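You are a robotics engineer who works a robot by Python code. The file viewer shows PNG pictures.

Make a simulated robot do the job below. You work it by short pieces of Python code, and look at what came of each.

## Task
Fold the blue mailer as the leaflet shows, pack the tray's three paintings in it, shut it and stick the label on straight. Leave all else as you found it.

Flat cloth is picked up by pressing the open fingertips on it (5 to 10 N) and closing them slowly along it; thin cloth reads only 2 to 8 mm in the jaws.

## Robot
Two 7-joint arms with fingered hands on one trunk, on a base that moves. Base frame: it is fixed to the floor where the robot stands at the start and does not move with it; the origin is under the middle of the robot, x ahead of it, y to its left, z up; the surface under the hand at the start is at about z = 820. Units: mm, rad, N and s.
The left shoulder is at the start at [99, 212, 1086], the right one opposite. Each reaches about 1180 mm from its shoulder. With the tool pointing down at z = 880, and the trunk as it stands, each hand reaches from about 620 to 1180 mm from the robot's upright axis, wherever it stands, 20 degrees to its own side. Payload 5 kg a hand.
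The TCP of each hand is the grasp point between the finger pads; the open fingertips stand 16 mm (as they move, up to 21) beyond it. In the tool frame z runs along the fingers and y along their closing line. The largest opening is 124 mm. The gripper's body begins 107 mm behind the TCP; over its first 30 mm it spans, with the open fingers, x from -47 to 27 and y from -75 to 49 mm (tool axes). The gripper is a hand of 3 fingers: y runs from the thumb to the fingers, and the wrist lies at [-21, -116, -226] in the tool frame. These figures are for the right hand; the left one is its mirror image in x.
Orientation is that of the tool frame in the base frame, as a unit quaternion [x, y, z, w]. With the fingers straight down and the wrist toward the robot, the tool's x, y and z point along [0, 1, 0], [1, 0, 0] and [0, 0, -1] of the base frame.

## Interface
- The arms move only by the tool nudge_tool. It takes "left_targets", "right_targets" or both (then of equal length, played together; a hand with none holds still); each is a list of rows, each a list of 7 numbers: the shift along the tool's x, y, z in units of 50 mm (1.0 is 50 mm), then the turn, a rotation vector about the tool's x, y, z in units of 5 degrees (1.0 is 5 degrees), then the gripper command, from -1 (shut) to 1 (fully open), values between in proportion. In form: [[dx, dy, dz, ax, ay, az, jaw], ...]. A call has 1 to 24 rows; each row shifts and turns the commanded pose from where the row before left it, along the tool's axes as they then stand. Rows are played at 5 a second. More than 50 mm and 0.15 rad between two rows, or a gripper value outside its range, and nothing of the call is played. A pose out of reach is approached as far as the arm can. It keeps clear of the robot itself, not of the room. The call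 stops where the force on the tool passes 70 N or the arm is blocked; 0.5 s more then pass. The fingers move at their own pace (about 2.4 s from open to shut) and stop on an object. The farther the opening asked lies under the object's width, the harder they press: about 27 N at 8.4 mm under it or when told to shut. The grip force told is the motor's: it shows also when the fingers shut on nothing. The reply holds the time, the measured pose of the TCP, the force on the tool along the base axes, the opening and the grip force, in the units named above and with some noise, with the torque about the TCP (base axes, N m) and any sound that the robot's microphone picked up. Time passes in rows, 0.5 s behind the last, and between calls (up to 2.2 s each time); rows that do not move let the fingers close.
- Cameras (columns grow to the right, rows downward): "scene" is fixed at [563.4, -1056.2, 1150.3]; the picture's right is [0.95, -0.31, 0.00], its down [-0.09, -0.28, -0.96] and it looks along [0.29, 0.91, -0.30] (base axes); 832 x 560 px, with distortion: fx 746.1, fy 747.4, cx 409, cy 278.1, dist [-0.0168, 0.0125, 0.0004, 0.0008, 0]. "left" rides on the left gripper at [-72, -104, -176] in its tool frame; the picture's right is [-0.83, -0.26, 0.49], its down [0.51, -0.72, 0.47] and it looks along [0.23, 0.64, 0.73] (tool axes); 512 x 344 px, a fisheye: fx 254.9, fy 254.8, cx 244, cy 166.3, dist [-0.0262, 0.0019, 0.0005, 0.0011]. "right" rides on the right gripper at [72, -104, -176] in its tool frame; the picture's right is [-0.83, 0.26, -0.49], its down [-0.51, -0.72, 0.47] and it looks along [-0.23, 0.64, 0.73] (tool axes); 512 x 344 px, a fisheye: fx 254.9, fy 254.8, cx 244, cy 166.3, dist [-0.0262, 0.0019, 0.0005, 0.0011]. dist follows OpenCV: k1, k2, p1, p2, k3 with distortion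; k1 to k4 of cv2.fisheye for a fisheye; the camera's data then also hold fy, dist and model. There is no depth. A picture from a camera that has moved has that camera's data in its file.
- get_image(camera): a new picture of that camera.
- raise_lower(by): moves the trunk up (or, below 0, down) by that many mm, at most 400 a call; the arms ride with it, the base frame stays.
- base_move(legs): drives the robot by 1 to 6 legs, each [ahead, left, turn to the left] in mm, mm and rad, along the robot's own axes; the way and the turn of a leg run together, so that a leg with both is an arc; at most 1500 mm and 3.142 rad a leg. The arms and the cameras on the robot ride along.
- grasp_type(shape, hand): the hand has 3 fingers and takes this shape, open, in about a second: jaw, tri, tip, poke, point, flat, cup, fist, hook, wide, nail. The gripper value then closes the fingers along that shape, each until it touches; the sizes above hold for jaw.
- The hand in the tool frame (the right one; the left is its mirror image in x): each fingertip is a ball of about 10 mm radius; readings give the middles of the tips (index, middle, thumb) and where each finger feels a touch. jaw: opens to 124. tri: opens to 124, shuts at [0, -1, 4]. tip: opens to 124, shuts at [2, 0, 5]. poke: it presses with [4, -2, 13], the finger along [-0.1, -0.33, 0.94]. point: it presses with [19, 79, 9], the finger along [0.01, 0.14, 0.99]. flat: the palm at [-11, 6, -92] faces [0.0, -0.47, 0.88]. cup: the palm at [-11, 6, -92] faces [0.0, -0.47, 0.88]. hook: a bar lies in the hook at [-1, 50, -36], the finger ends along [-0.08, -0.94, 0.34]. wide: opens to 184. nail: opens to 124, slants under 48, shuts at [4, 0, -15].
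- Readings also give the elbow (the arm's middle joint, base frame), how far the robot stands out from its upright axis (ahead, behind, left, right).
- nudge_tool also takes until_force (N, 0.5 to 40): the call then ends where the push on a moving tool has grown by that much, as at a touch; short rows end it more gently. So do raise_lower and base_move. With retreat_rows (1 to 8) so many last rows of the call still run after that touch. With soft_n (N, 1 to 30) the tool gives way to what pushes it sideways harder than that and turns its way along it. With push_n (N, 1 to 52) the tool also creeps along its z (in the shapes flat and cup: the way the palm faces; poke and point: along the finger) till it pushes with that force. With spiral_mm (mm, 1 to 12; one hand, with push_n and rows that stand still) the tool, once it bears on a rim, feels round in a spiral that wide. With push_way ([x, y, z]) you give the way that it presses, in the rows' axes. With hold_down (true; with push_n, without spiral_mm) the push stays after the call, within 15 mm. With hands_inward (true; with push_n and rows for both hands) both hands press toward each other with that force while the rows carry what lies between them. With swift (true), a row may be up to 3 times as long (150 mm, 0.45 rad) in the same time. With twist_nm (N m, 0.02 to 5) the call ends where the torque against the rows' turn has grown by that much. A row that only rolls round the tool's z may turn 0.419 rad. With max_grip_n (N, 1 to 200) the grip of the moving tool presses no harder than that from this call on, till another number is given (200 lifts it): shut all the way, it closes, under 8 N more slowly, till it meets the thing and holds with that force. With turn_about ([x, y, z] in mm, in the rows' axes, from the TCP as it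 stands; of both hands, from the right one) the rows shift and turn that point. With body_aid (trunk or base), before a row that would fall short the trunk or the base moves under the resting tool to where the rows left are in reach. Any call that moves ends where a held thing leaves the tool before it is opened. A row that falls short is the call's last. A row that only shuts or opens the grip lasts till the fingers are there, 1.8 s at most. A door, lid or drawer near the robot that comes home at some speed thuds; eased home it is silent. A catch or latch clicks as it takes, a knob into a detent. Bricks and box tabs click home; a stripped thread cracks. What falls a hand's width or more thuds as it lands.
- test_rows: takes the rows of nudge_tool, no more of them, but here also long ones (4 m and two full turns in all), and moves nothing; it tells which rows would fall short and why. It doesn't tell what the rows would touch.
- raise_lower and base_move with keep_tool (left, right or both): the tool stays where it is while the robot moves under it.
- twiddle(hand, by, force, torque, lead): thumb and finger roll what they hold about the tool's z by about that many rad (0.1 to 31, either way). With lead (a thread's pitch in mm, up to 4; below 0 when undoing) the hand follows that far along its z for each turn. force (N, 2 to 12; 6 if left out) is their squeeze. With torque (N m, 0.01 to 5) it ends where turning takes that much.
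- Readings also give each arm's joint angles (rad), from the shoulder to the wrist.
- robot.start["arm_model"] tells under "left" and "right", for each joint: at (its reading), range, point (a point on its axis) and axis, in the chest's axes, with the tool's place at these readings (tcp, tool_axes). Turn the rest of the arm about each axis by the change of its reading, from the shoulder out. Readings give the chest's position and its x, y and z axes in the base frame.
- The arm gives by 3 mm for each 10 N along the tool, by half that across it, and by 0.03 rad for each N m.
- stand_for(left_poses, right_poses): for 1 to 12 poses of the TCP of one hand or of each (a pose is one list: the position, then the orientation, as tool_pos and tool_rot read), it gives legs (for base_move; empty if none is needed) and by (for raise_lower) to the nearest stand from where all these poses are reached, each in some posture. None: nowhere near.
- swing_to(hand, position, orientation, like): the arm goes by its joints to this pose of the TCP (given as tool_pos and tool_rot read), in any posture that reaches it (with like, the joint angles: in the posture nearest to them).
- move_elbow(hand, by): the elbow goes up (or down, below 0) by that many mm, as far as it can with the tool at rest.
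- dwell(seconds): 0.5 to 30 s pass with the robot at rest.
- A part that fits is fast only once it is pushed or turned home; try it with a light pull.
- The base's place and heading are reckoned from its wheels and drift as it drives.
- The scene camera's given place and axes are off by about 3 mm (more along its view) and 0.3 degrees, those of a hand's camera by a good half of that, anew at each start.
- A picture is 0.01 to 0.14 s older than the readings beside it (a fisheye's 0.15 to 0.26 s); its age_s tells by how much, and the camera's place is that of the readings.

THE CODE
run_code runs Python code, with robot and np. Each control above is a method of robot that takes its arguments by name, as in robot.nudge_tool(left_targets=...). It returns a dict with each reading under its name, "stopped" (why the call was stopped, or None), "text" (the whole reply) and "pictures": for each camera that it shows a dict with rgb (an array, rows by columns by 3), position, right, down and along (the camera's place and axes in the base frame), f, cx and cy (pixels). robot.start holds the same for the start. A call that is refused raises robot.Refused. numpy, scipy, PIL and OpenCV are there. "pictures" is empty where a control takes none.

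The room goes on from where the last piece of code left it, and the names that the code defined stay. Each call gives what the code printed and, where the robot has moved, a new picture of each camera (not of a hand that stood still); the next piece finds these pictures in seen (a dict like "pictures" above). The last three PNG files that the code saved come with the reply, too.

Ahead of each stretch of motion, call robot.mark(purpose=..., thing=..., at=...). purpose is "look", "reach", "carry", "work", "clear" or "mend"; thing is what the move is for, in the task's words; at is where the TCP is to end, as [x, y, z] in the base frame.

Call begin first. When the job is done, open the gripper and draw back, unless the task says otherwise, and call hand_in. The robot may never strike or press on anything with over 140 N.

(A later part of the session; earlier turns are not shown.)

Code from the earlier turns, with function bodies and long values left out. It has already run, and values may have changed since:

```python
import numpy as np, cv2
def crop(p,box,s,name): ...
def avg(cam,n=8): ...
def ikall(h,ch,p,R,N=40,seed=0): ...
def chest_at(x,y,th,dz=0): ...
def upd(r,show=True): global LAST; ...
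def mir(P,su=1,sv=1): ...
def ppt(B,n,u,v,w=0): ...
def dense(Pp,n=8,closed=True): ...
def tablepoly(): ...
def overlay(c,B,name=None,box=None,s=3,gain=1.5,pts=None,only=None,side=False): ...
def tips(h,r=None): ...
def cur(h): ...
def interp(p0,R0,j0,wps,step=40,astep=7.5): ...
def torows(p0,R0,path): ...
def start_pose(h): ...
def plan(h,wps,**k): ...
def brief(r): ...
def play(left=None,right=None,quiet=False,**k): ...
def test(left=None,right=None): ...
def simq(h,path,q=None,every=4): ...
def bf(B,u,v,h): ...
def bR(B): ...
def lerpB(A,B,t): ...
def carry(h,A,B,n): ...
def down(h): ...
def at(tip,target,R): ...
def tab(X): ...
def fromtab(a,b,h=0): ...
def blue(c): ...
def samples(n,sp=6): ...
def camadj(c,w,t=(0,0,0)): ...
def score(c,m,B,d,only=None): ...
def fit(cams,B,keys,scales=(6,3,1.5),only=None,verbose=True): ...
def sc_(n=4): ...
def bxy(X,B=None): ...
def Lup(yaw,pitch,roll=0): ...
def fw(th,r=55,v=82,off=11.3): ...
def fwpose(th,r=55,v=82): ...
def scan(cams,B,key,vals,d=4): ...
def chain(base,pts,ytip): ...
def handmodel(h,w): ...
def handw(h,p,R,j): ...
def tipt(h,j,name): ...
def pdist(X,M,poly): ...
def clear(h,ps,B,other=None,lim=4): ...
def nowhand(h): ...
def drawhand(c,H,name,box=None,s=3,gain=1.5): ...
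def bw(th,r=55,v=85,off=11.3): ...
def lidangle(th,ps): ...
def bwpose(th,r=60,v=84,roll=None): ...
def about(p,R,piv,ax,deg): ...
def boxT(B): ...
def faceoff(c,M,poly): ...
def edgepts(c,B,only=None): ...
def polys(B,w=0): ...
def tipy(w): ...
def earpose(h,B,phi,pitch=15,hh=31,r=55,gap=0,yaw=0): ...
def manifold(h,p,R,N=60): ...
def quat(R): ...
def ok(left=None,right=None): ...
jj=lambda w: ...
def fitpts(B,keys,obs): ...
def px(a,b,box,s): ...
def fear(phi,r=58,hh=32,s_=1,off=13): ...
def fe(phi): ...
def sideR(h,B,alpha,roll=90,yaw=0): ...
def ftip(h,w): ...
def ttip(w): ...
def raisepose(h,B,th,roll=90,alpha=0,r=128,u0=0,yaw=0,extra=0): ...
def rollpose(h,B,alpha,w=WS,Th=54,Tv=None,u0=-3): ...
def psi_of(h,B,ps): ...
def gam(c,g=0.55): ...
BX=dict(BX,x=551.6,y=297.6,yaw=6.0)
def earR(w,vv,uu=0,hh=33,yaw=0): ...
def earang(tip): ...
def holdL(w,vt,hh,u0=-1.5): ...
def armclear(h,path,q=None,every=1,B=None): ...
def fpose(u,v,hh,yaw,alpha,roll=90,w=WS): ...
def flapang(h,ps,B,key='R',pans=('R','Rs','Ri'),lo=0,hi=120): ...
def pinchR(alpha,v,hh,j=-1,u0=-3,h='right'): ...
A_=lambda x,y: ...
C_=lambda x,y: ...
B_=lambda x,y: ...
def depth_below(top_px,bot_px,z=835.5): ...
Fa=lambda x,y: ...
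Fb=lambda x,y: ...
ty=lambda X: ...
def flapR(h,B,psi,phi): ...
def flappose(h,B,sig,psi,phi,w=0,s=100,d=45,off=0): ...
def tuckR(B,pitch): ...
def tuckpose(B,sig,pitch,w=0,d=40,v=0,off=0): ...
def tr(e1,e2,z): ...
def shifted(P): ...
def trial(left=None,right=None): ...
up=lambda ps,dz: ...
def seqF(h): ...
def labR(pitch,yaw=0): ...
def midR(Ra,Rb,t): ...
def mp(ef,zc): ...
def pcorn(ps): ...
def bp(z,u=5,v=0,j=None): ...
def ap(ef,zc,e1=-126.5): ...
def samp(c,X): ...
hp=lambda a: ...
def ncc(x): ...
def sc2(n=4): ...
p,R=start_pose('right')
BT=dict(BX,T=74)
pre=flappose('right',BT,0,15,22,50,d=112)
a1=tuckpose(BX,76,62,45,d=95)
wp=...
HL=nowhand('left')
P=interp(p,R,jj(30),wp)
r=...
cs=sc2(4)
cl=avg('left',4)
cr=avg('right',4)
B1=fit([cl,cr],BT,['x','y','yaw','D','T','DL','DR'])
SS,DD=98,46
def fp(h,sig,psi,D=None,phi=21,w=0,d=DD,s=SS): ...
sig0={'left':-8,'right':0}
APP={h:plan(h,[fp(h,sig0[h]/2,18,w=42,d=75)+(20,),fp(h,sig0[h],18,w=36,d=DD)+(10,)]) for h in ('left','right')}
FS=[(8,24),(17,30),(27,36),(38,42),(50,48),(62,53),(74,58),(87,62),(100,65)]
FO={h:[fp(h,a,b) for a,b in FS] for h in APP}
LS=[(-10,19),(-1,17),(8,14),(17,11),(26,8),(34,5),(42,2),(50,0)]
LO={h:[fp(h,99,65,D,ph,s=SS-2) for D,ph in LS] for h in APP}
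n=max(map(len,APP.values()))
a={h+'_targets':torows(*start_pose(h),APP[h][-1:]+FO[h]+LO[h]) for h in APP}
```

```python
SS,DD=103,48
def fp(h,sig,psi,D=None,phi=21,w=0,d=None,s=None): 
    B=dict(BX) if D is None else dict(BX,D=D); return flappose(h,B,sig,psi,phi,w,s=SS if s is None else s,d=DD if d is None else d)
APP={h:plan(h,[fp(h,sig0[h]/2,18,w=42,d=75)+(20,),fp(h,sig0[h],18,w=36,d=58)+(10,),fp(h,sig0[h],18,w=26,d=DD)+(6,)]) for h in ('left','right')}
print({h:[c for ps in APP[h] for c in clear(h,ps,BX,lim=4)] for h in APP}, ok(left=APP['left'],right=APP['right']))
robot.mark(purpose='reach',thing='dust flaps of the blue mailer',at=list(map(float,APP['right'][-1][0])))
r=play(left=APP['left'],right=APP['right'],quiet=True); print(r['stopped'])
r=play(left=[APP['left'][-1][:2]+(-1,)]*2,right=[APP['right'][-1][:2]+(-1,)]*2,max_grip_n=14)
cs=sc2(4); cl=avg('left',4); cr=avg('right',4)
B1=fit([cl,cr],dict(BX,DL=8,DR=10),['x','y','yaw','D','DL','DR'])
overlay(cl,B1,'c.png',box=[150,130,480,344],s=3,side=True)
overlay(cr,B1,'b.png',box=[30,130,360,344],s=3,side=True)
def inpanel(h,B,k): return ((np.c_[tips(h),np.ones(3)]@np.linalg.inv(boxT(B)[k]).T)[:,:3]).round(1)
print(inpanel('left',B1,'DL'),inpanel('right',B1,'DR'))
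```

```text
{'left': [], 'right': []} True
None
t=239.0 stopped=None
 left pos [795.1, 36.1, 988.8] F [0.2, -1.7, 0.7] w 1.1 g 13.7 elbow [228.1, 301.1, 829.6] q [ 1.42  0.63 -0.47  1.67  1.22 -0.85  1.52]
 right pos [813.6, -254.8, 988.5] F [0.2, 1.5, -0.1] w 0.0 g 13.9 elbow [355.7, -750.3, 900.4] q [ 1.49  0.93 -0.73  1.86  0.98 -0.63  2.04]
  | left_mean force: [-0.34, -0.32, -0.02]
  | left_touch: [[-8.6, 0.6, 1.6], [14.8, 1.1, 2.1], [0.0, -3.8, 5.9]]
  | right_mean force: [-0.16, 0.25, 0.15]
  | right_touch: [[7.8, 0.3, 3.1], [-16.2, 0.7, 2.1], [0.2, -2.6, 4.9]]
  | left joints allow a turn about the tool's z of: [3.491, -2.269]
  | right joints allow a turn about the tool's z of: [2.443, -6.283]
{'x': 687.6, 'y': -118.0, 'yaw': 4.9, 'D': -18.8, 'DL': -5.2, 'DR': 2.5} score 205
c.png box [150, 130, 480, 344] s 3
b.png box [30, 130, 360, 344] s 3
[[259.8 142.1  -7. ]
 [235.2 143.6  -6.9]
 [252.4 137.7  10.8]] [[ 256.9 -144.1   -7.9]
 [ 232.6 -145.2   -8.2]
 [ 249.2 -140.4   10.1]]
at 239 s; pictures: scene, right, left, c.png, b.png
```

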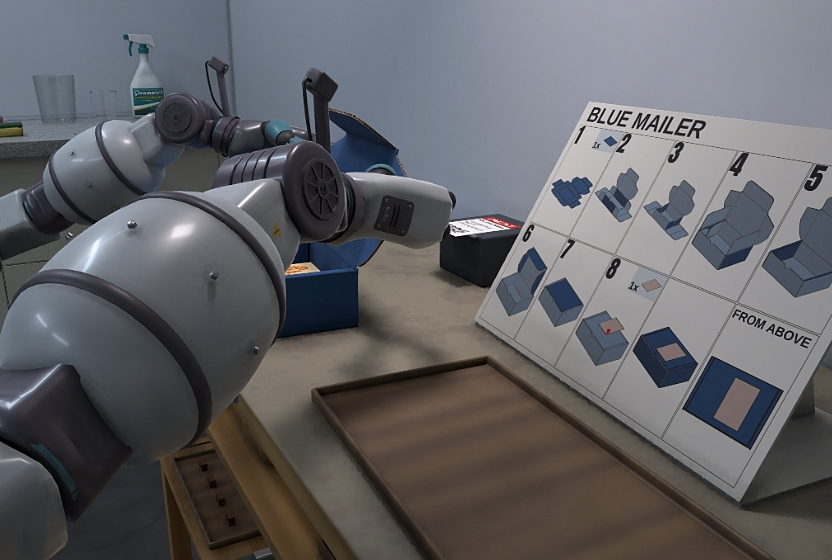

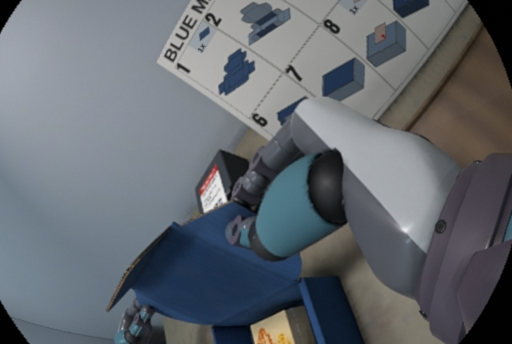

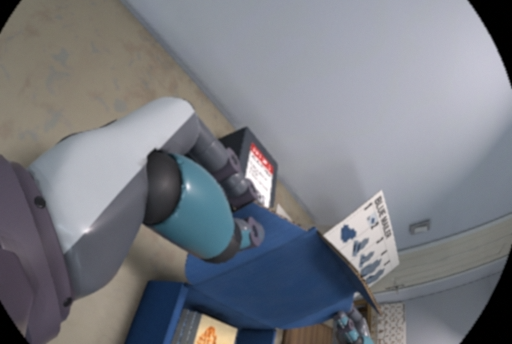

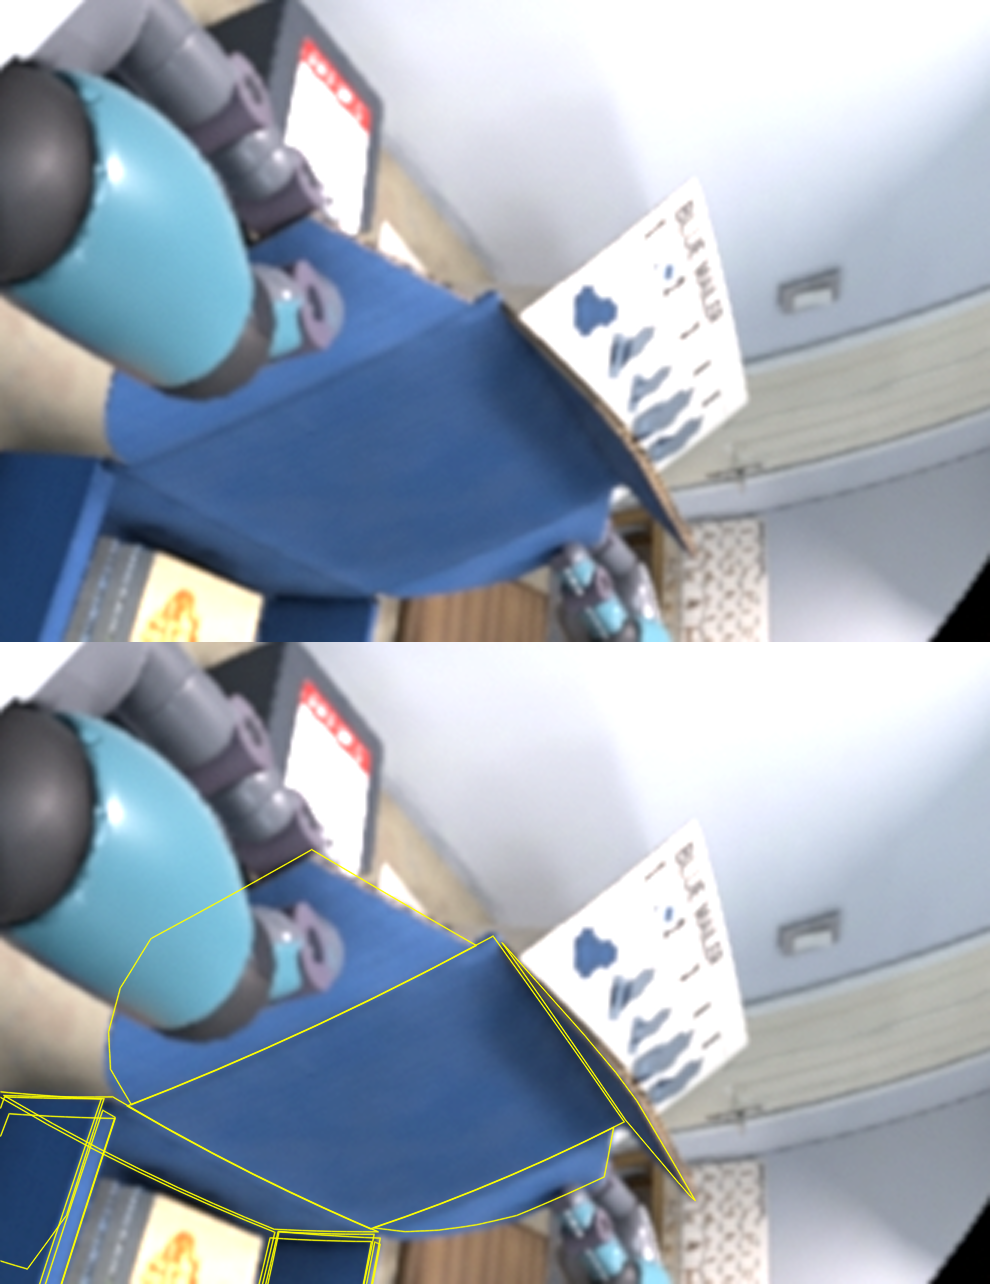

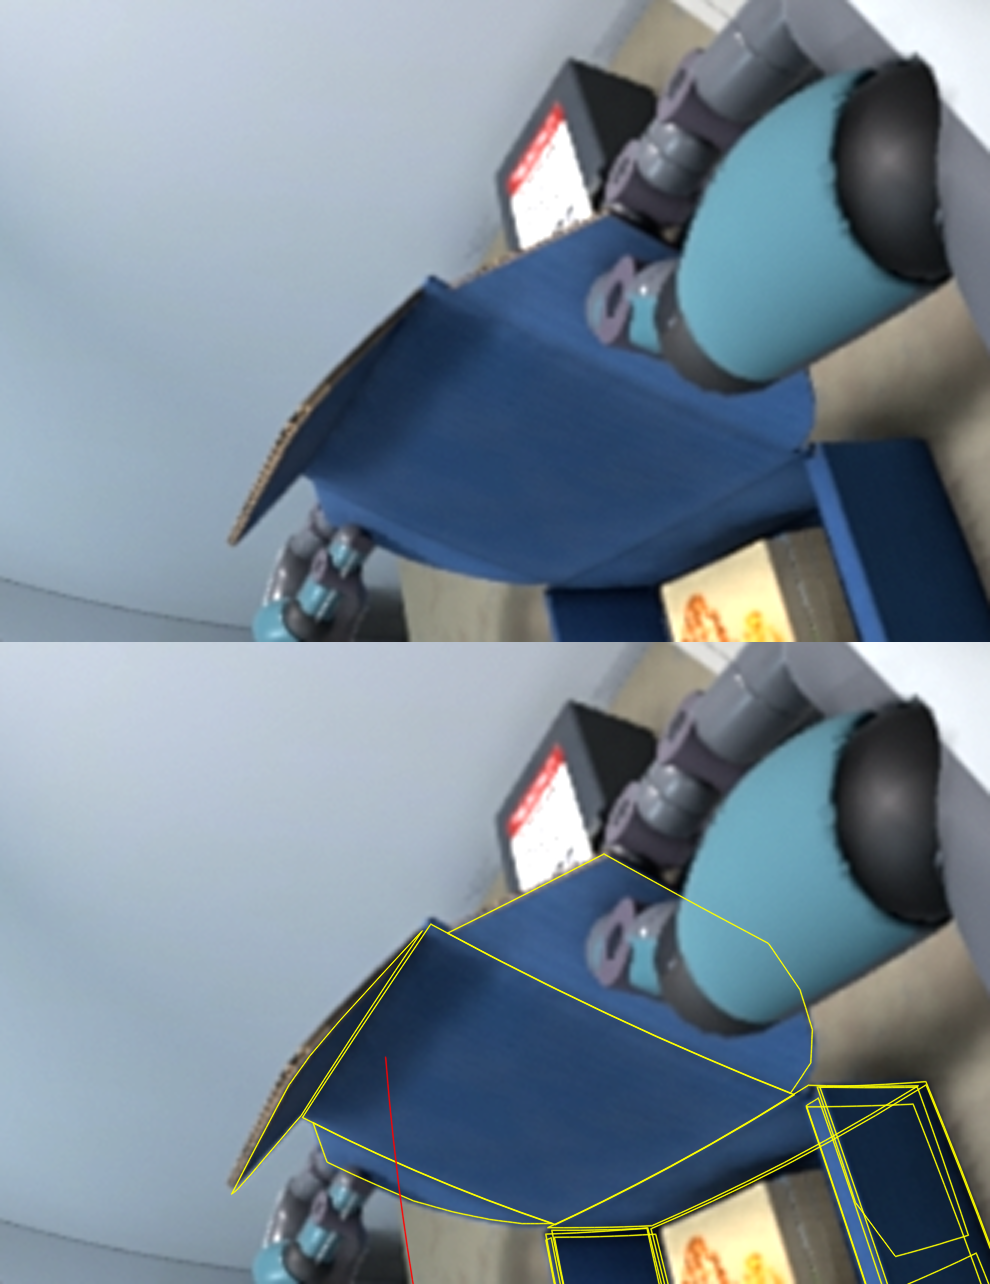

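```python
BX.update(x=687.2,y=-117.9,yaw=4.75)
DD=47
FA={'left':[fp('left',a,b) for a,b in ((-2,25),(4,32),(12,39),(21,44),(30,47))],'right':[fp('right',a,b) for a,b in ((3,25),(7,32),(13,39),(21,44),(30,47))]}
robot.mark(purpose='work',thing='dust flaps of the blue mailer',at=list(map(float,fp('right',98,68)[0])))
r=play(left=FA['left'],right=FA['right'],max_grip_n=22)
cs=sc2(4); cl=avg('left',4); cr=avg('right',4)
B1=fit([cl,cr],dict(BX,DL=24,DR=26),['x','y','yaw','D','DL','DR'])
overlay(cl,B1,'c.png',box=[150,130,480,344],s=3,side=True)
overlay(cr,B1,'b.png',box=[30,130,360,344],s=3,side=True)
print(inpanel('left',B1,'DL'),inpanel('right',B1,'DR'))
```

```text
t=240.5 stopped=None
 left pos [765.2, 29.7, 999.6] F [-0.3, 2.8, -1.1] w 0.0 g 22.4 elbow [230.2, 278.9, 808.9] q [ 1.39  0.58 -0.51  1.99  0.39 -1.21  2.16]
 right pos [789.9, -251.1, 997.6] F [0.7, -2.7, -0.4] w 0.0 g 22.1 elbow [384.5, -694.8, 867.8] q [ 1.48  0.78 -0.71  2.1   0.29 -1.28  2.5 ]
  | left_touch: [[-13.1, 0.4, 2.7], [15.3, 2.9, 2.3], [-1.6, -4.3, 6.1]]
  | right_touch: [[9.5, 0.8, 2.1], [-15.9, 2.4, 1.7], [0.3, -3.6, 5.6]]
  | left joints allow a turn about the tool's z of: [6.283, -1.571]
  | right joints allow a turn about the tool's z of: [1.396, -6.283]
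{'x': 690.9, 'y': -117.1, 'yaw': 4.4, 'D': -16.1, 'DL': 28.8, 'DR': 33.3} score 116
c.png box [150, 130, 480, 344] s 3
b.png box [30, 130, 360, 344] s 3
[[262.6 145.1  -4.3]
 [235.1 147.6  -5.7]
 [252.3 142.   12.9]] [[ 258.6 -143.4  -13.4]
 [ 232.5 -144.8  -12.7]
 [ 249.9 -141.2    5.4]]
at 240 s; pictures: scene, right, left, c.png, b.png
```

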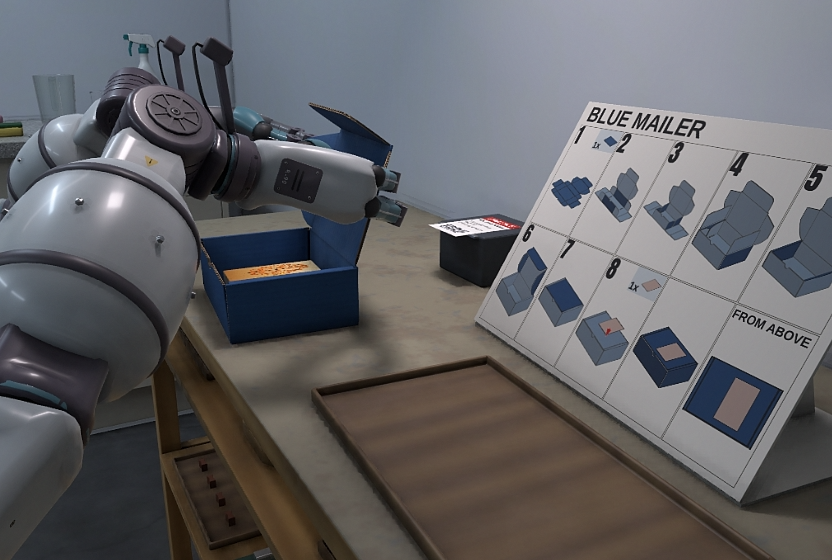

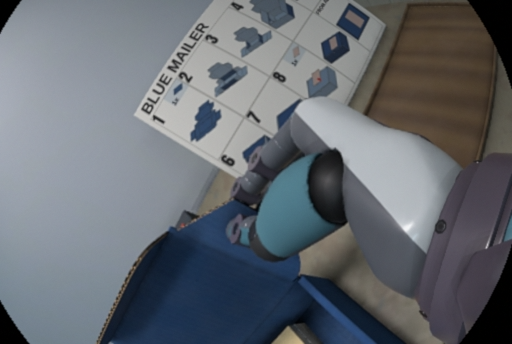

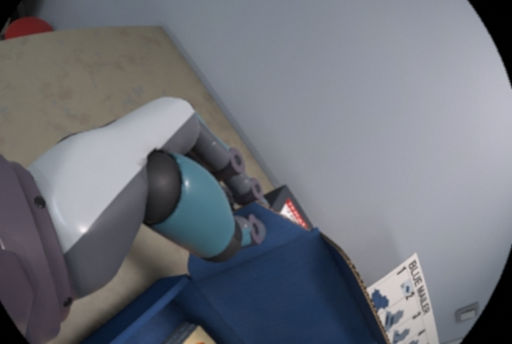

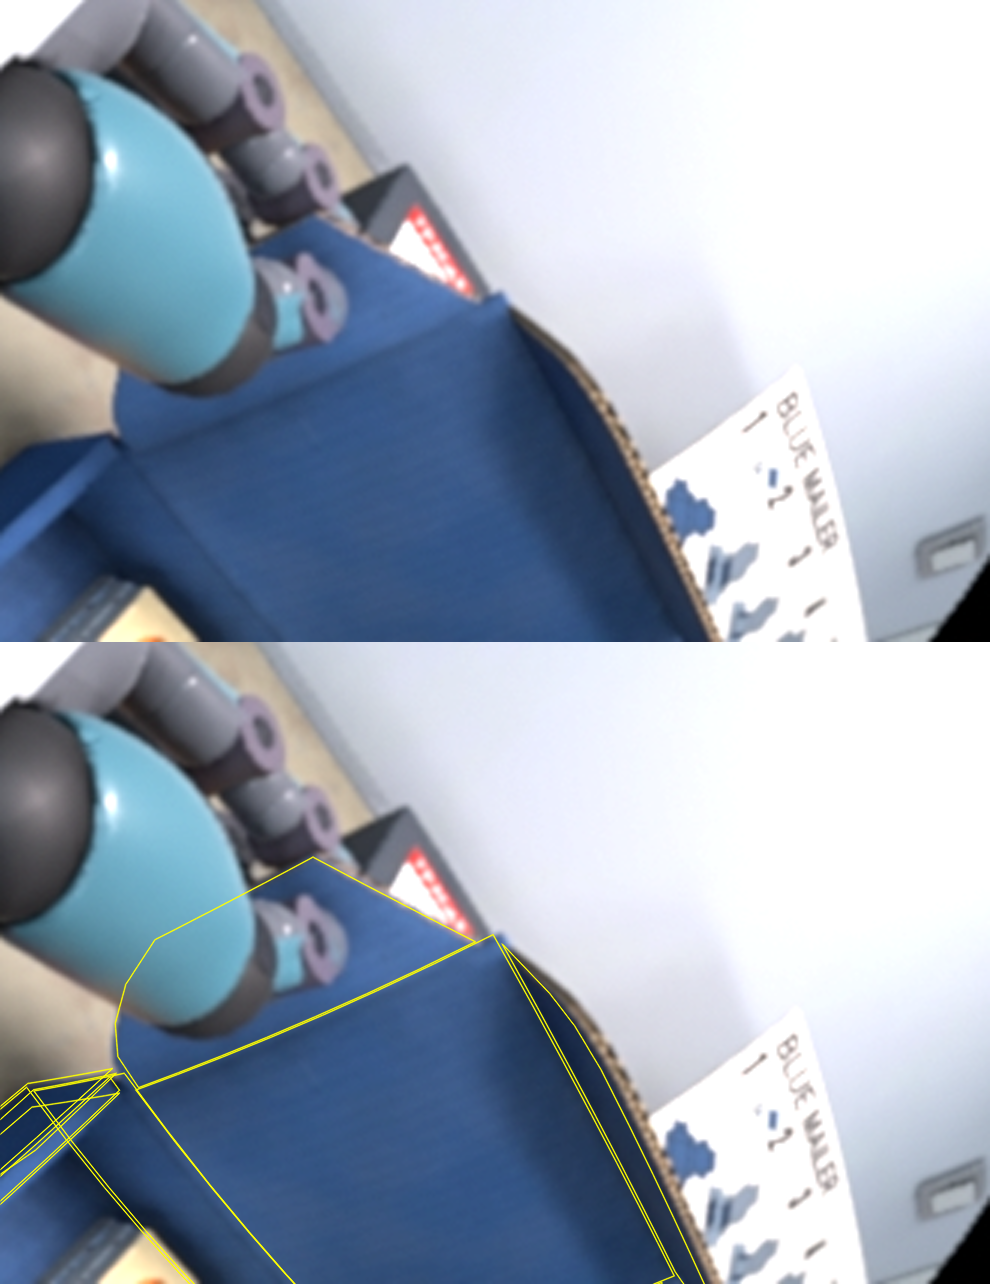

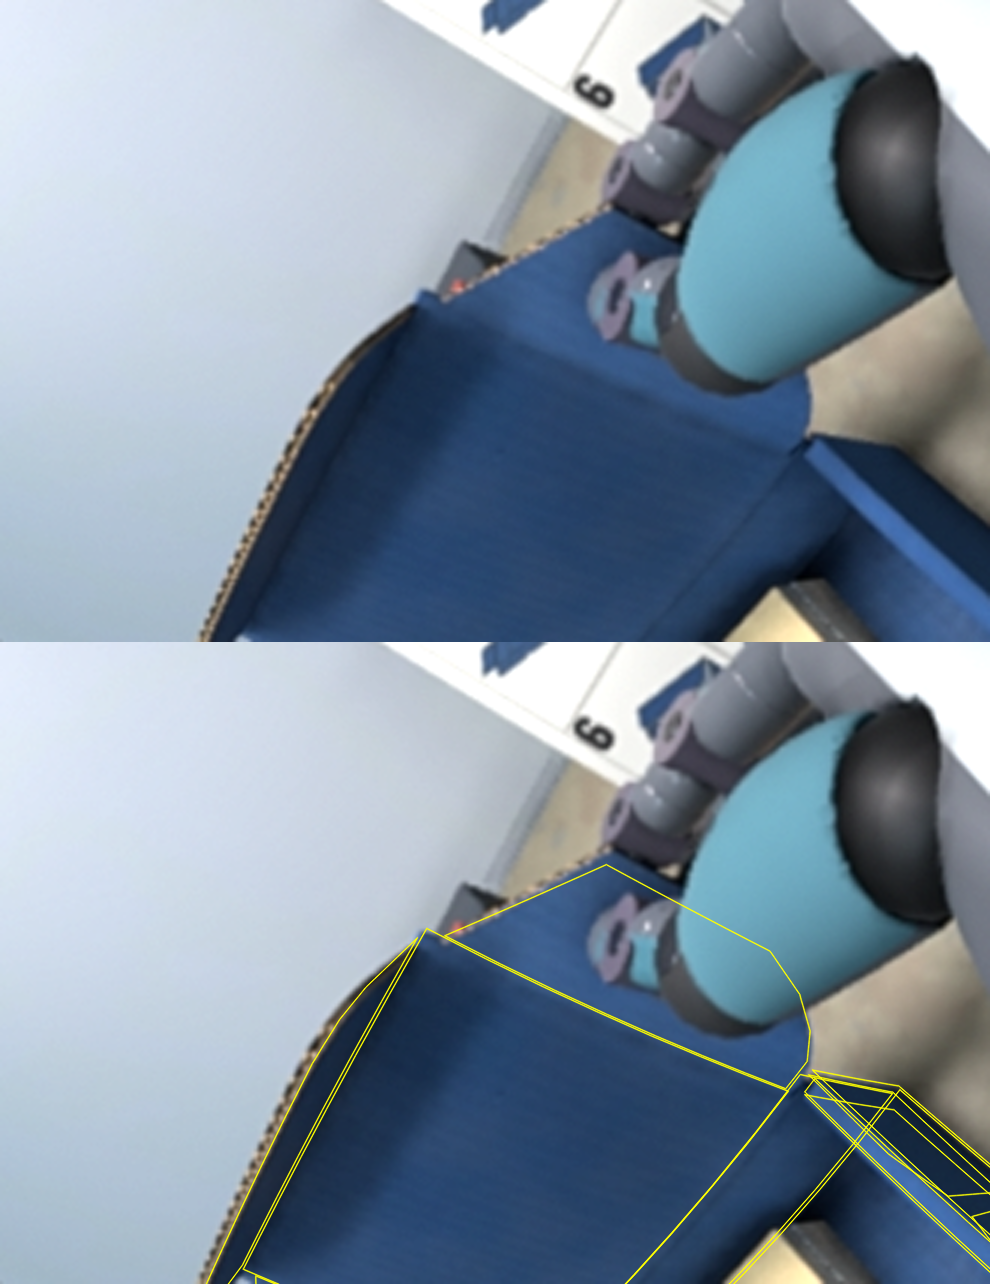

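```python
FS=[(41,51),(52,55),(64,59),(76,62),(88,65),(100,68)]
FB={h:[fp(h,a,b) for a,b in FS] for h in ('left','right')}
a={h+'_targets':torows(*start_pose(h),FB[h]+[fp(h,100,68,D,ph,s=SS-2) for D,ph in LS]) for h in FB}
t=robot.test_rows(**a)['text'].split('\n')[0]; print(t)
if 'every row' in t:
    r=play(left=FB['left'],right=FB['right'],max_grip_n=10)
    cs=sc2(4); cl=avg('left',4); cr=avg('right',4)
    B1=fit([cs],dict(BX,DL=96,DR=96),['x','yaw','D','T'])
    for h,k in (('left','DL'),('right','DR')):
        tp=tips(h); mid=(tp[:2].mean(0)+tp[2])/2; q=(np.linalg.inv(boxT(B1)['D'])@np.r_[mid,1])[:3]
        print(h,'s %.1f'%(q[0]-147),'sigma %.1f'%np.degrees(np.arctan2(q[2]-1.3,abs(q[1])-96)),'d %.1f'%np.hypot(q[2]-1.3,abs(q[1])-96))
    overlay(cl,B1,'c.png',box=[130,130,460,344],s=3,side=True)
    overlay(cr,B1,'b.png',box=[50,130,380,344],s=3,side=True)
    overlay(cs,B1,'a.png',s=None,side=True)
```

```text
every row is in reach
t=242.2 stopped=None
 left pos [747.2, -18.1, 1009.0] F [0.3, 10.9, -1.0] w 0.0 g 10.2 elbow [292.6, 205.9, 807.2] q [ 1.48  0.4  -0.69  2.06 -0.09 -1.66  2.32]
 right pos [763.5, -207.3, 1006.0] F [0.3, -10.8, -1.3] w 0.0 g 10.2 elbow [445.4, -584.6, 867.2] q [ 1.62  0.54 -0.9   2.09 -0.05 -1.84  2.58]
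  | left_touch: [[-9.3, 1.9, 8.3], [19.4, 5.2, 12.5], [-0.8, -9.0, -8.0]]
  | right_touch: [[9.0, 2.8, 7.7], [-19.4, 5.2, 14.0], [-0.3, -8.8, -8.9]]
  | left joints allow a turn about the tool's z of: [6.283, -1.047]
  | right joints allow a turn about the tool's z of: [0.698, -6.283]
{'x': 685.3, 'yaw': 4.9, 'D': -20.2, 'T': 76.5} score 236
left s 103.1 sigma 96.3 d 49.1
right s 99.9 sigma 94.6 d 47.3
c.png box [130, 130, 460, 344] s 3
b.png box [50, 130, 380, 344] s 3
a.png box [170, 81, 423, 369] s 3.47
at 242 s; pictures: scene, right, left, c.png, b.png, a.png
```

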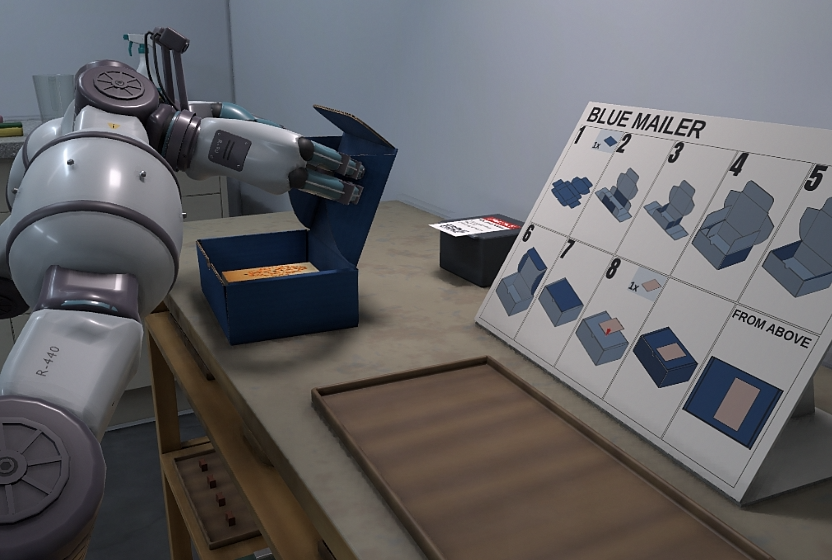

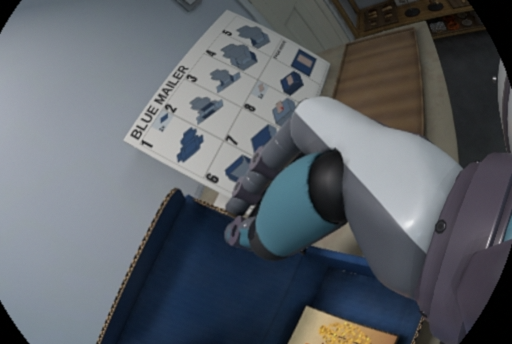

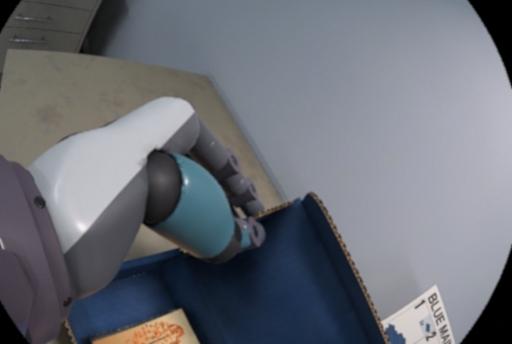

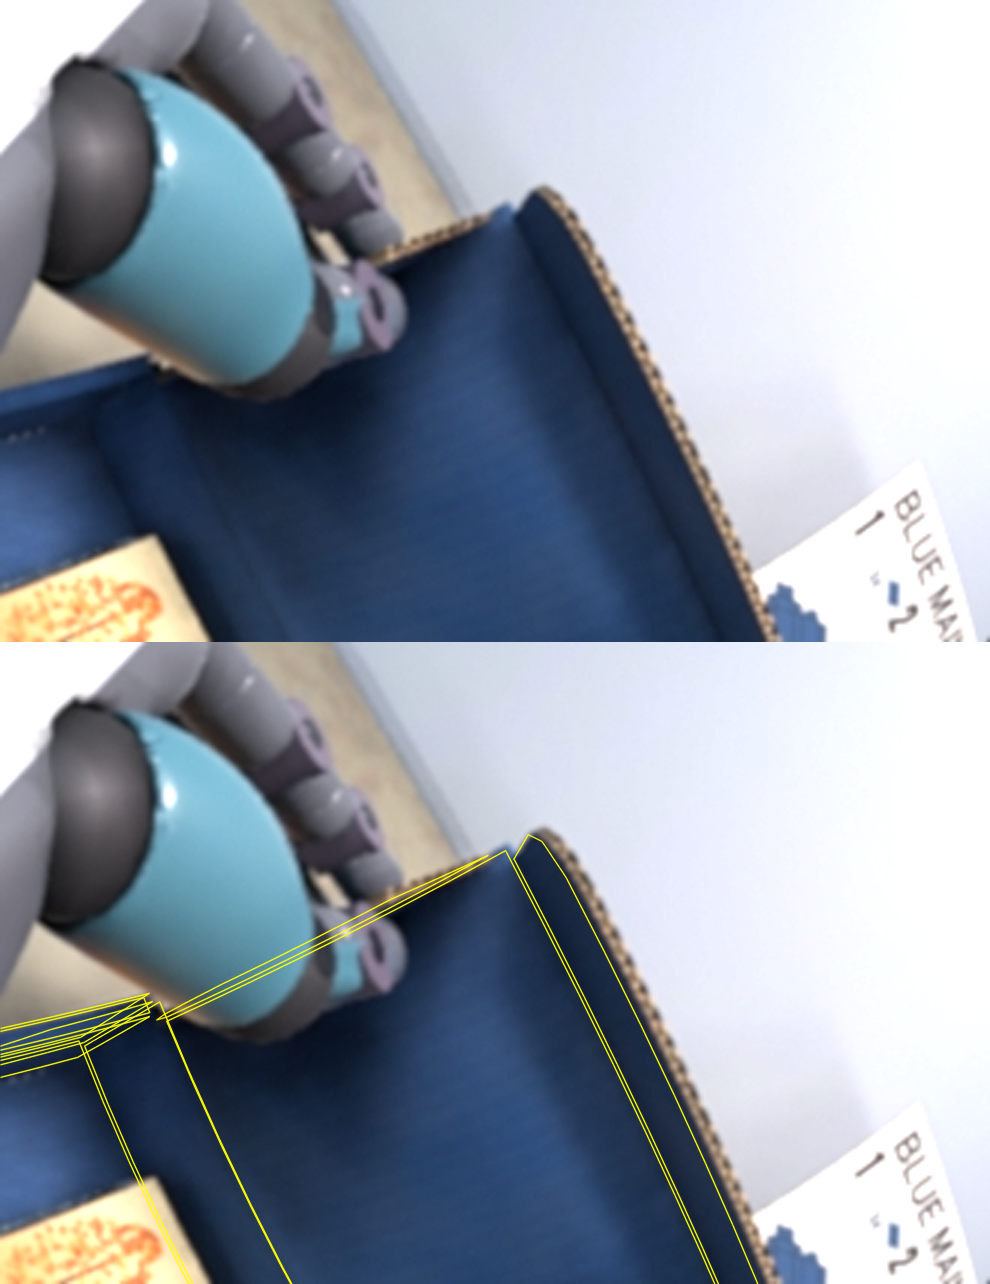

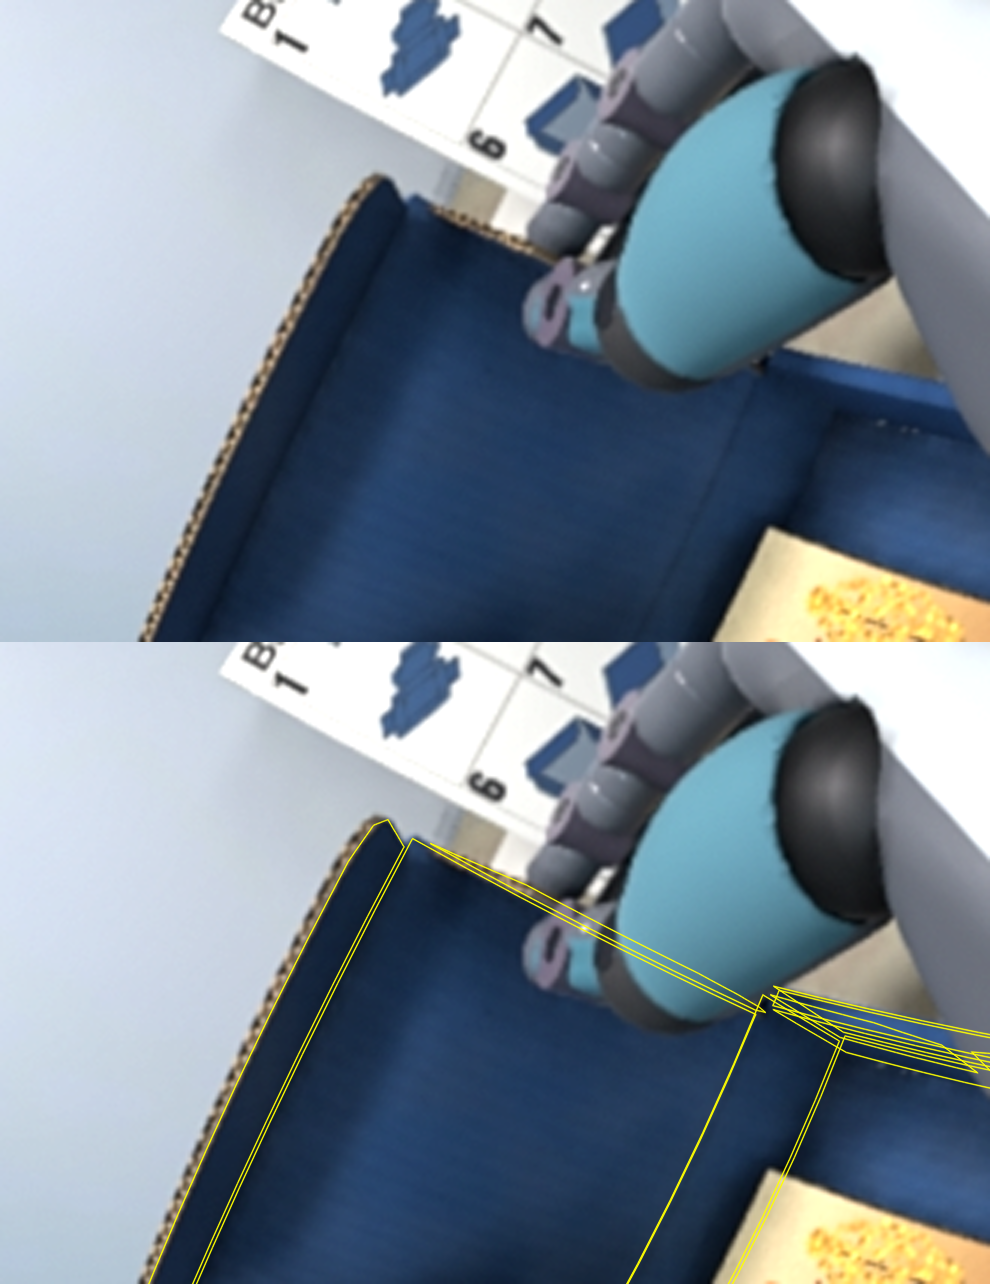

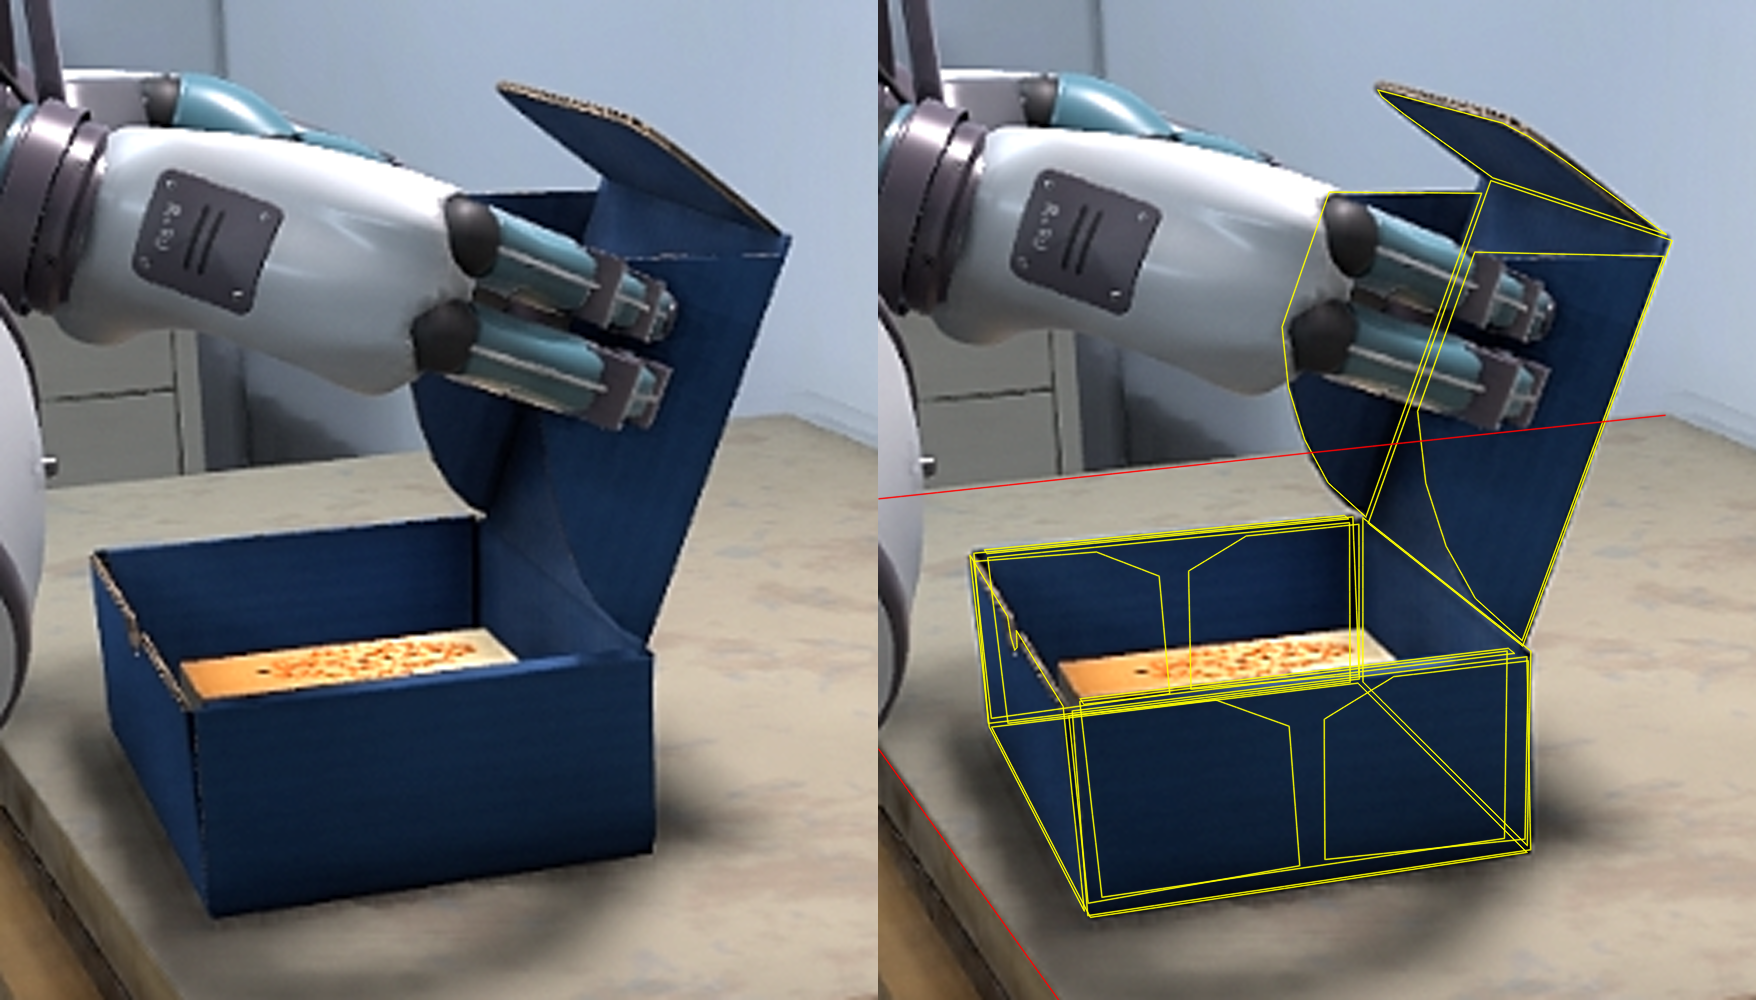

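```python
BX.update(x=686.3,y=-117.9,yaw=4.75,T=76)
LS1=[(-16,20,3),(-8,18,4),(0,16,4),(8,14,4),(16,11,4)]
L1={h:[fp(h,101,68,D,ph,s=SS-ds) for D,ph,ds in LS1] for h in ('left','right')}
robot.mark(purpose='work',thing='lid of the blue mailer',at=list(map(float,fp('right',100,68,50,0)[0])))
r=play(left=L1['left'],right=L1['right'])
def look2(B,keys):
    global cs,cl,cr
    cs=sc2(4); cl=avg('left',4); cr=avg('right',4)
    B1=fit([cs],B,keys)
    for h,k in (('left','DL'),('right','DR')):
        tp=tips(h); mid=(tp[:2].mean(0)+tp[2])/2; q=(np.linalg.inv(boxT(B1)['D'])@np.r_[mid,1])[:3]
        print(h,'s %.1f'%(q[0]-147),'sigma %.1f'%np.degrees(np.arctan2(q[2]-1.3,abs(q[1])-96)),'d %.1f'%np.hypot(q[2]-1.3,abs(q[1])-96))
    overlay(cs,B1,'a.png',s=None,side=True)
    crop(np.clip(np.vstack([cl['rgb'][150:344,100:420],cr['rgb'][150:344,92:412]])*1.7,0,255).astype(np.uint8),(0,0,320,388),3,'b.png')
    return B1
B1=look2(dict(BX,DL=96,DR=96,D=14),['x','yaw','D','T'])
```

```text
t=243.7 stopped=None
 left pos [681.9, -24.1, 985.1] F [-2.8, 9.2, 5.8] w 0.0 g 10.0 elbow [227.5, 232.5, 762.5] q [ 1.31  0.48 -0.75  2.23 -0.32 -1.56  2.45]
 right pos [699.1, -211.2, 982.0] F [0.0, -7.7, 4.9] w 0.5 g 10.0 elbow [381.0, -573.0, 772.8] q [ 1.36  0.49 -0.83  2.24 -0.42 -1.77  2.52]
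  | left_touch: [[-9.5, 4.5, 8.5], [15.0, 4.3, 11.8], [0.0, -9.2, -8.1]]
  | right_touch: [[9.2, 4.3, 7.8], [-11.1, 4.8, 13.7], [0.7, -8.6, -7.9]]
  | left joints allow a turn about the tool's z of: [3.84, -1.396]
  | right joints allow a turn about the tool's z of: [1.222, -3.665]
{'x': 683.6, 'yaw': 4.5, 'D': 13.4, 'T': 73.6} score 238
left s 102.9 sigma 96.4 d 51.7
right s 98.3 sigma 95.8 d 49.4
a.png box [170, 101, 380, 369] s 3.73
at 244 s; pictures: scene, right, left, a.png, b.png
```

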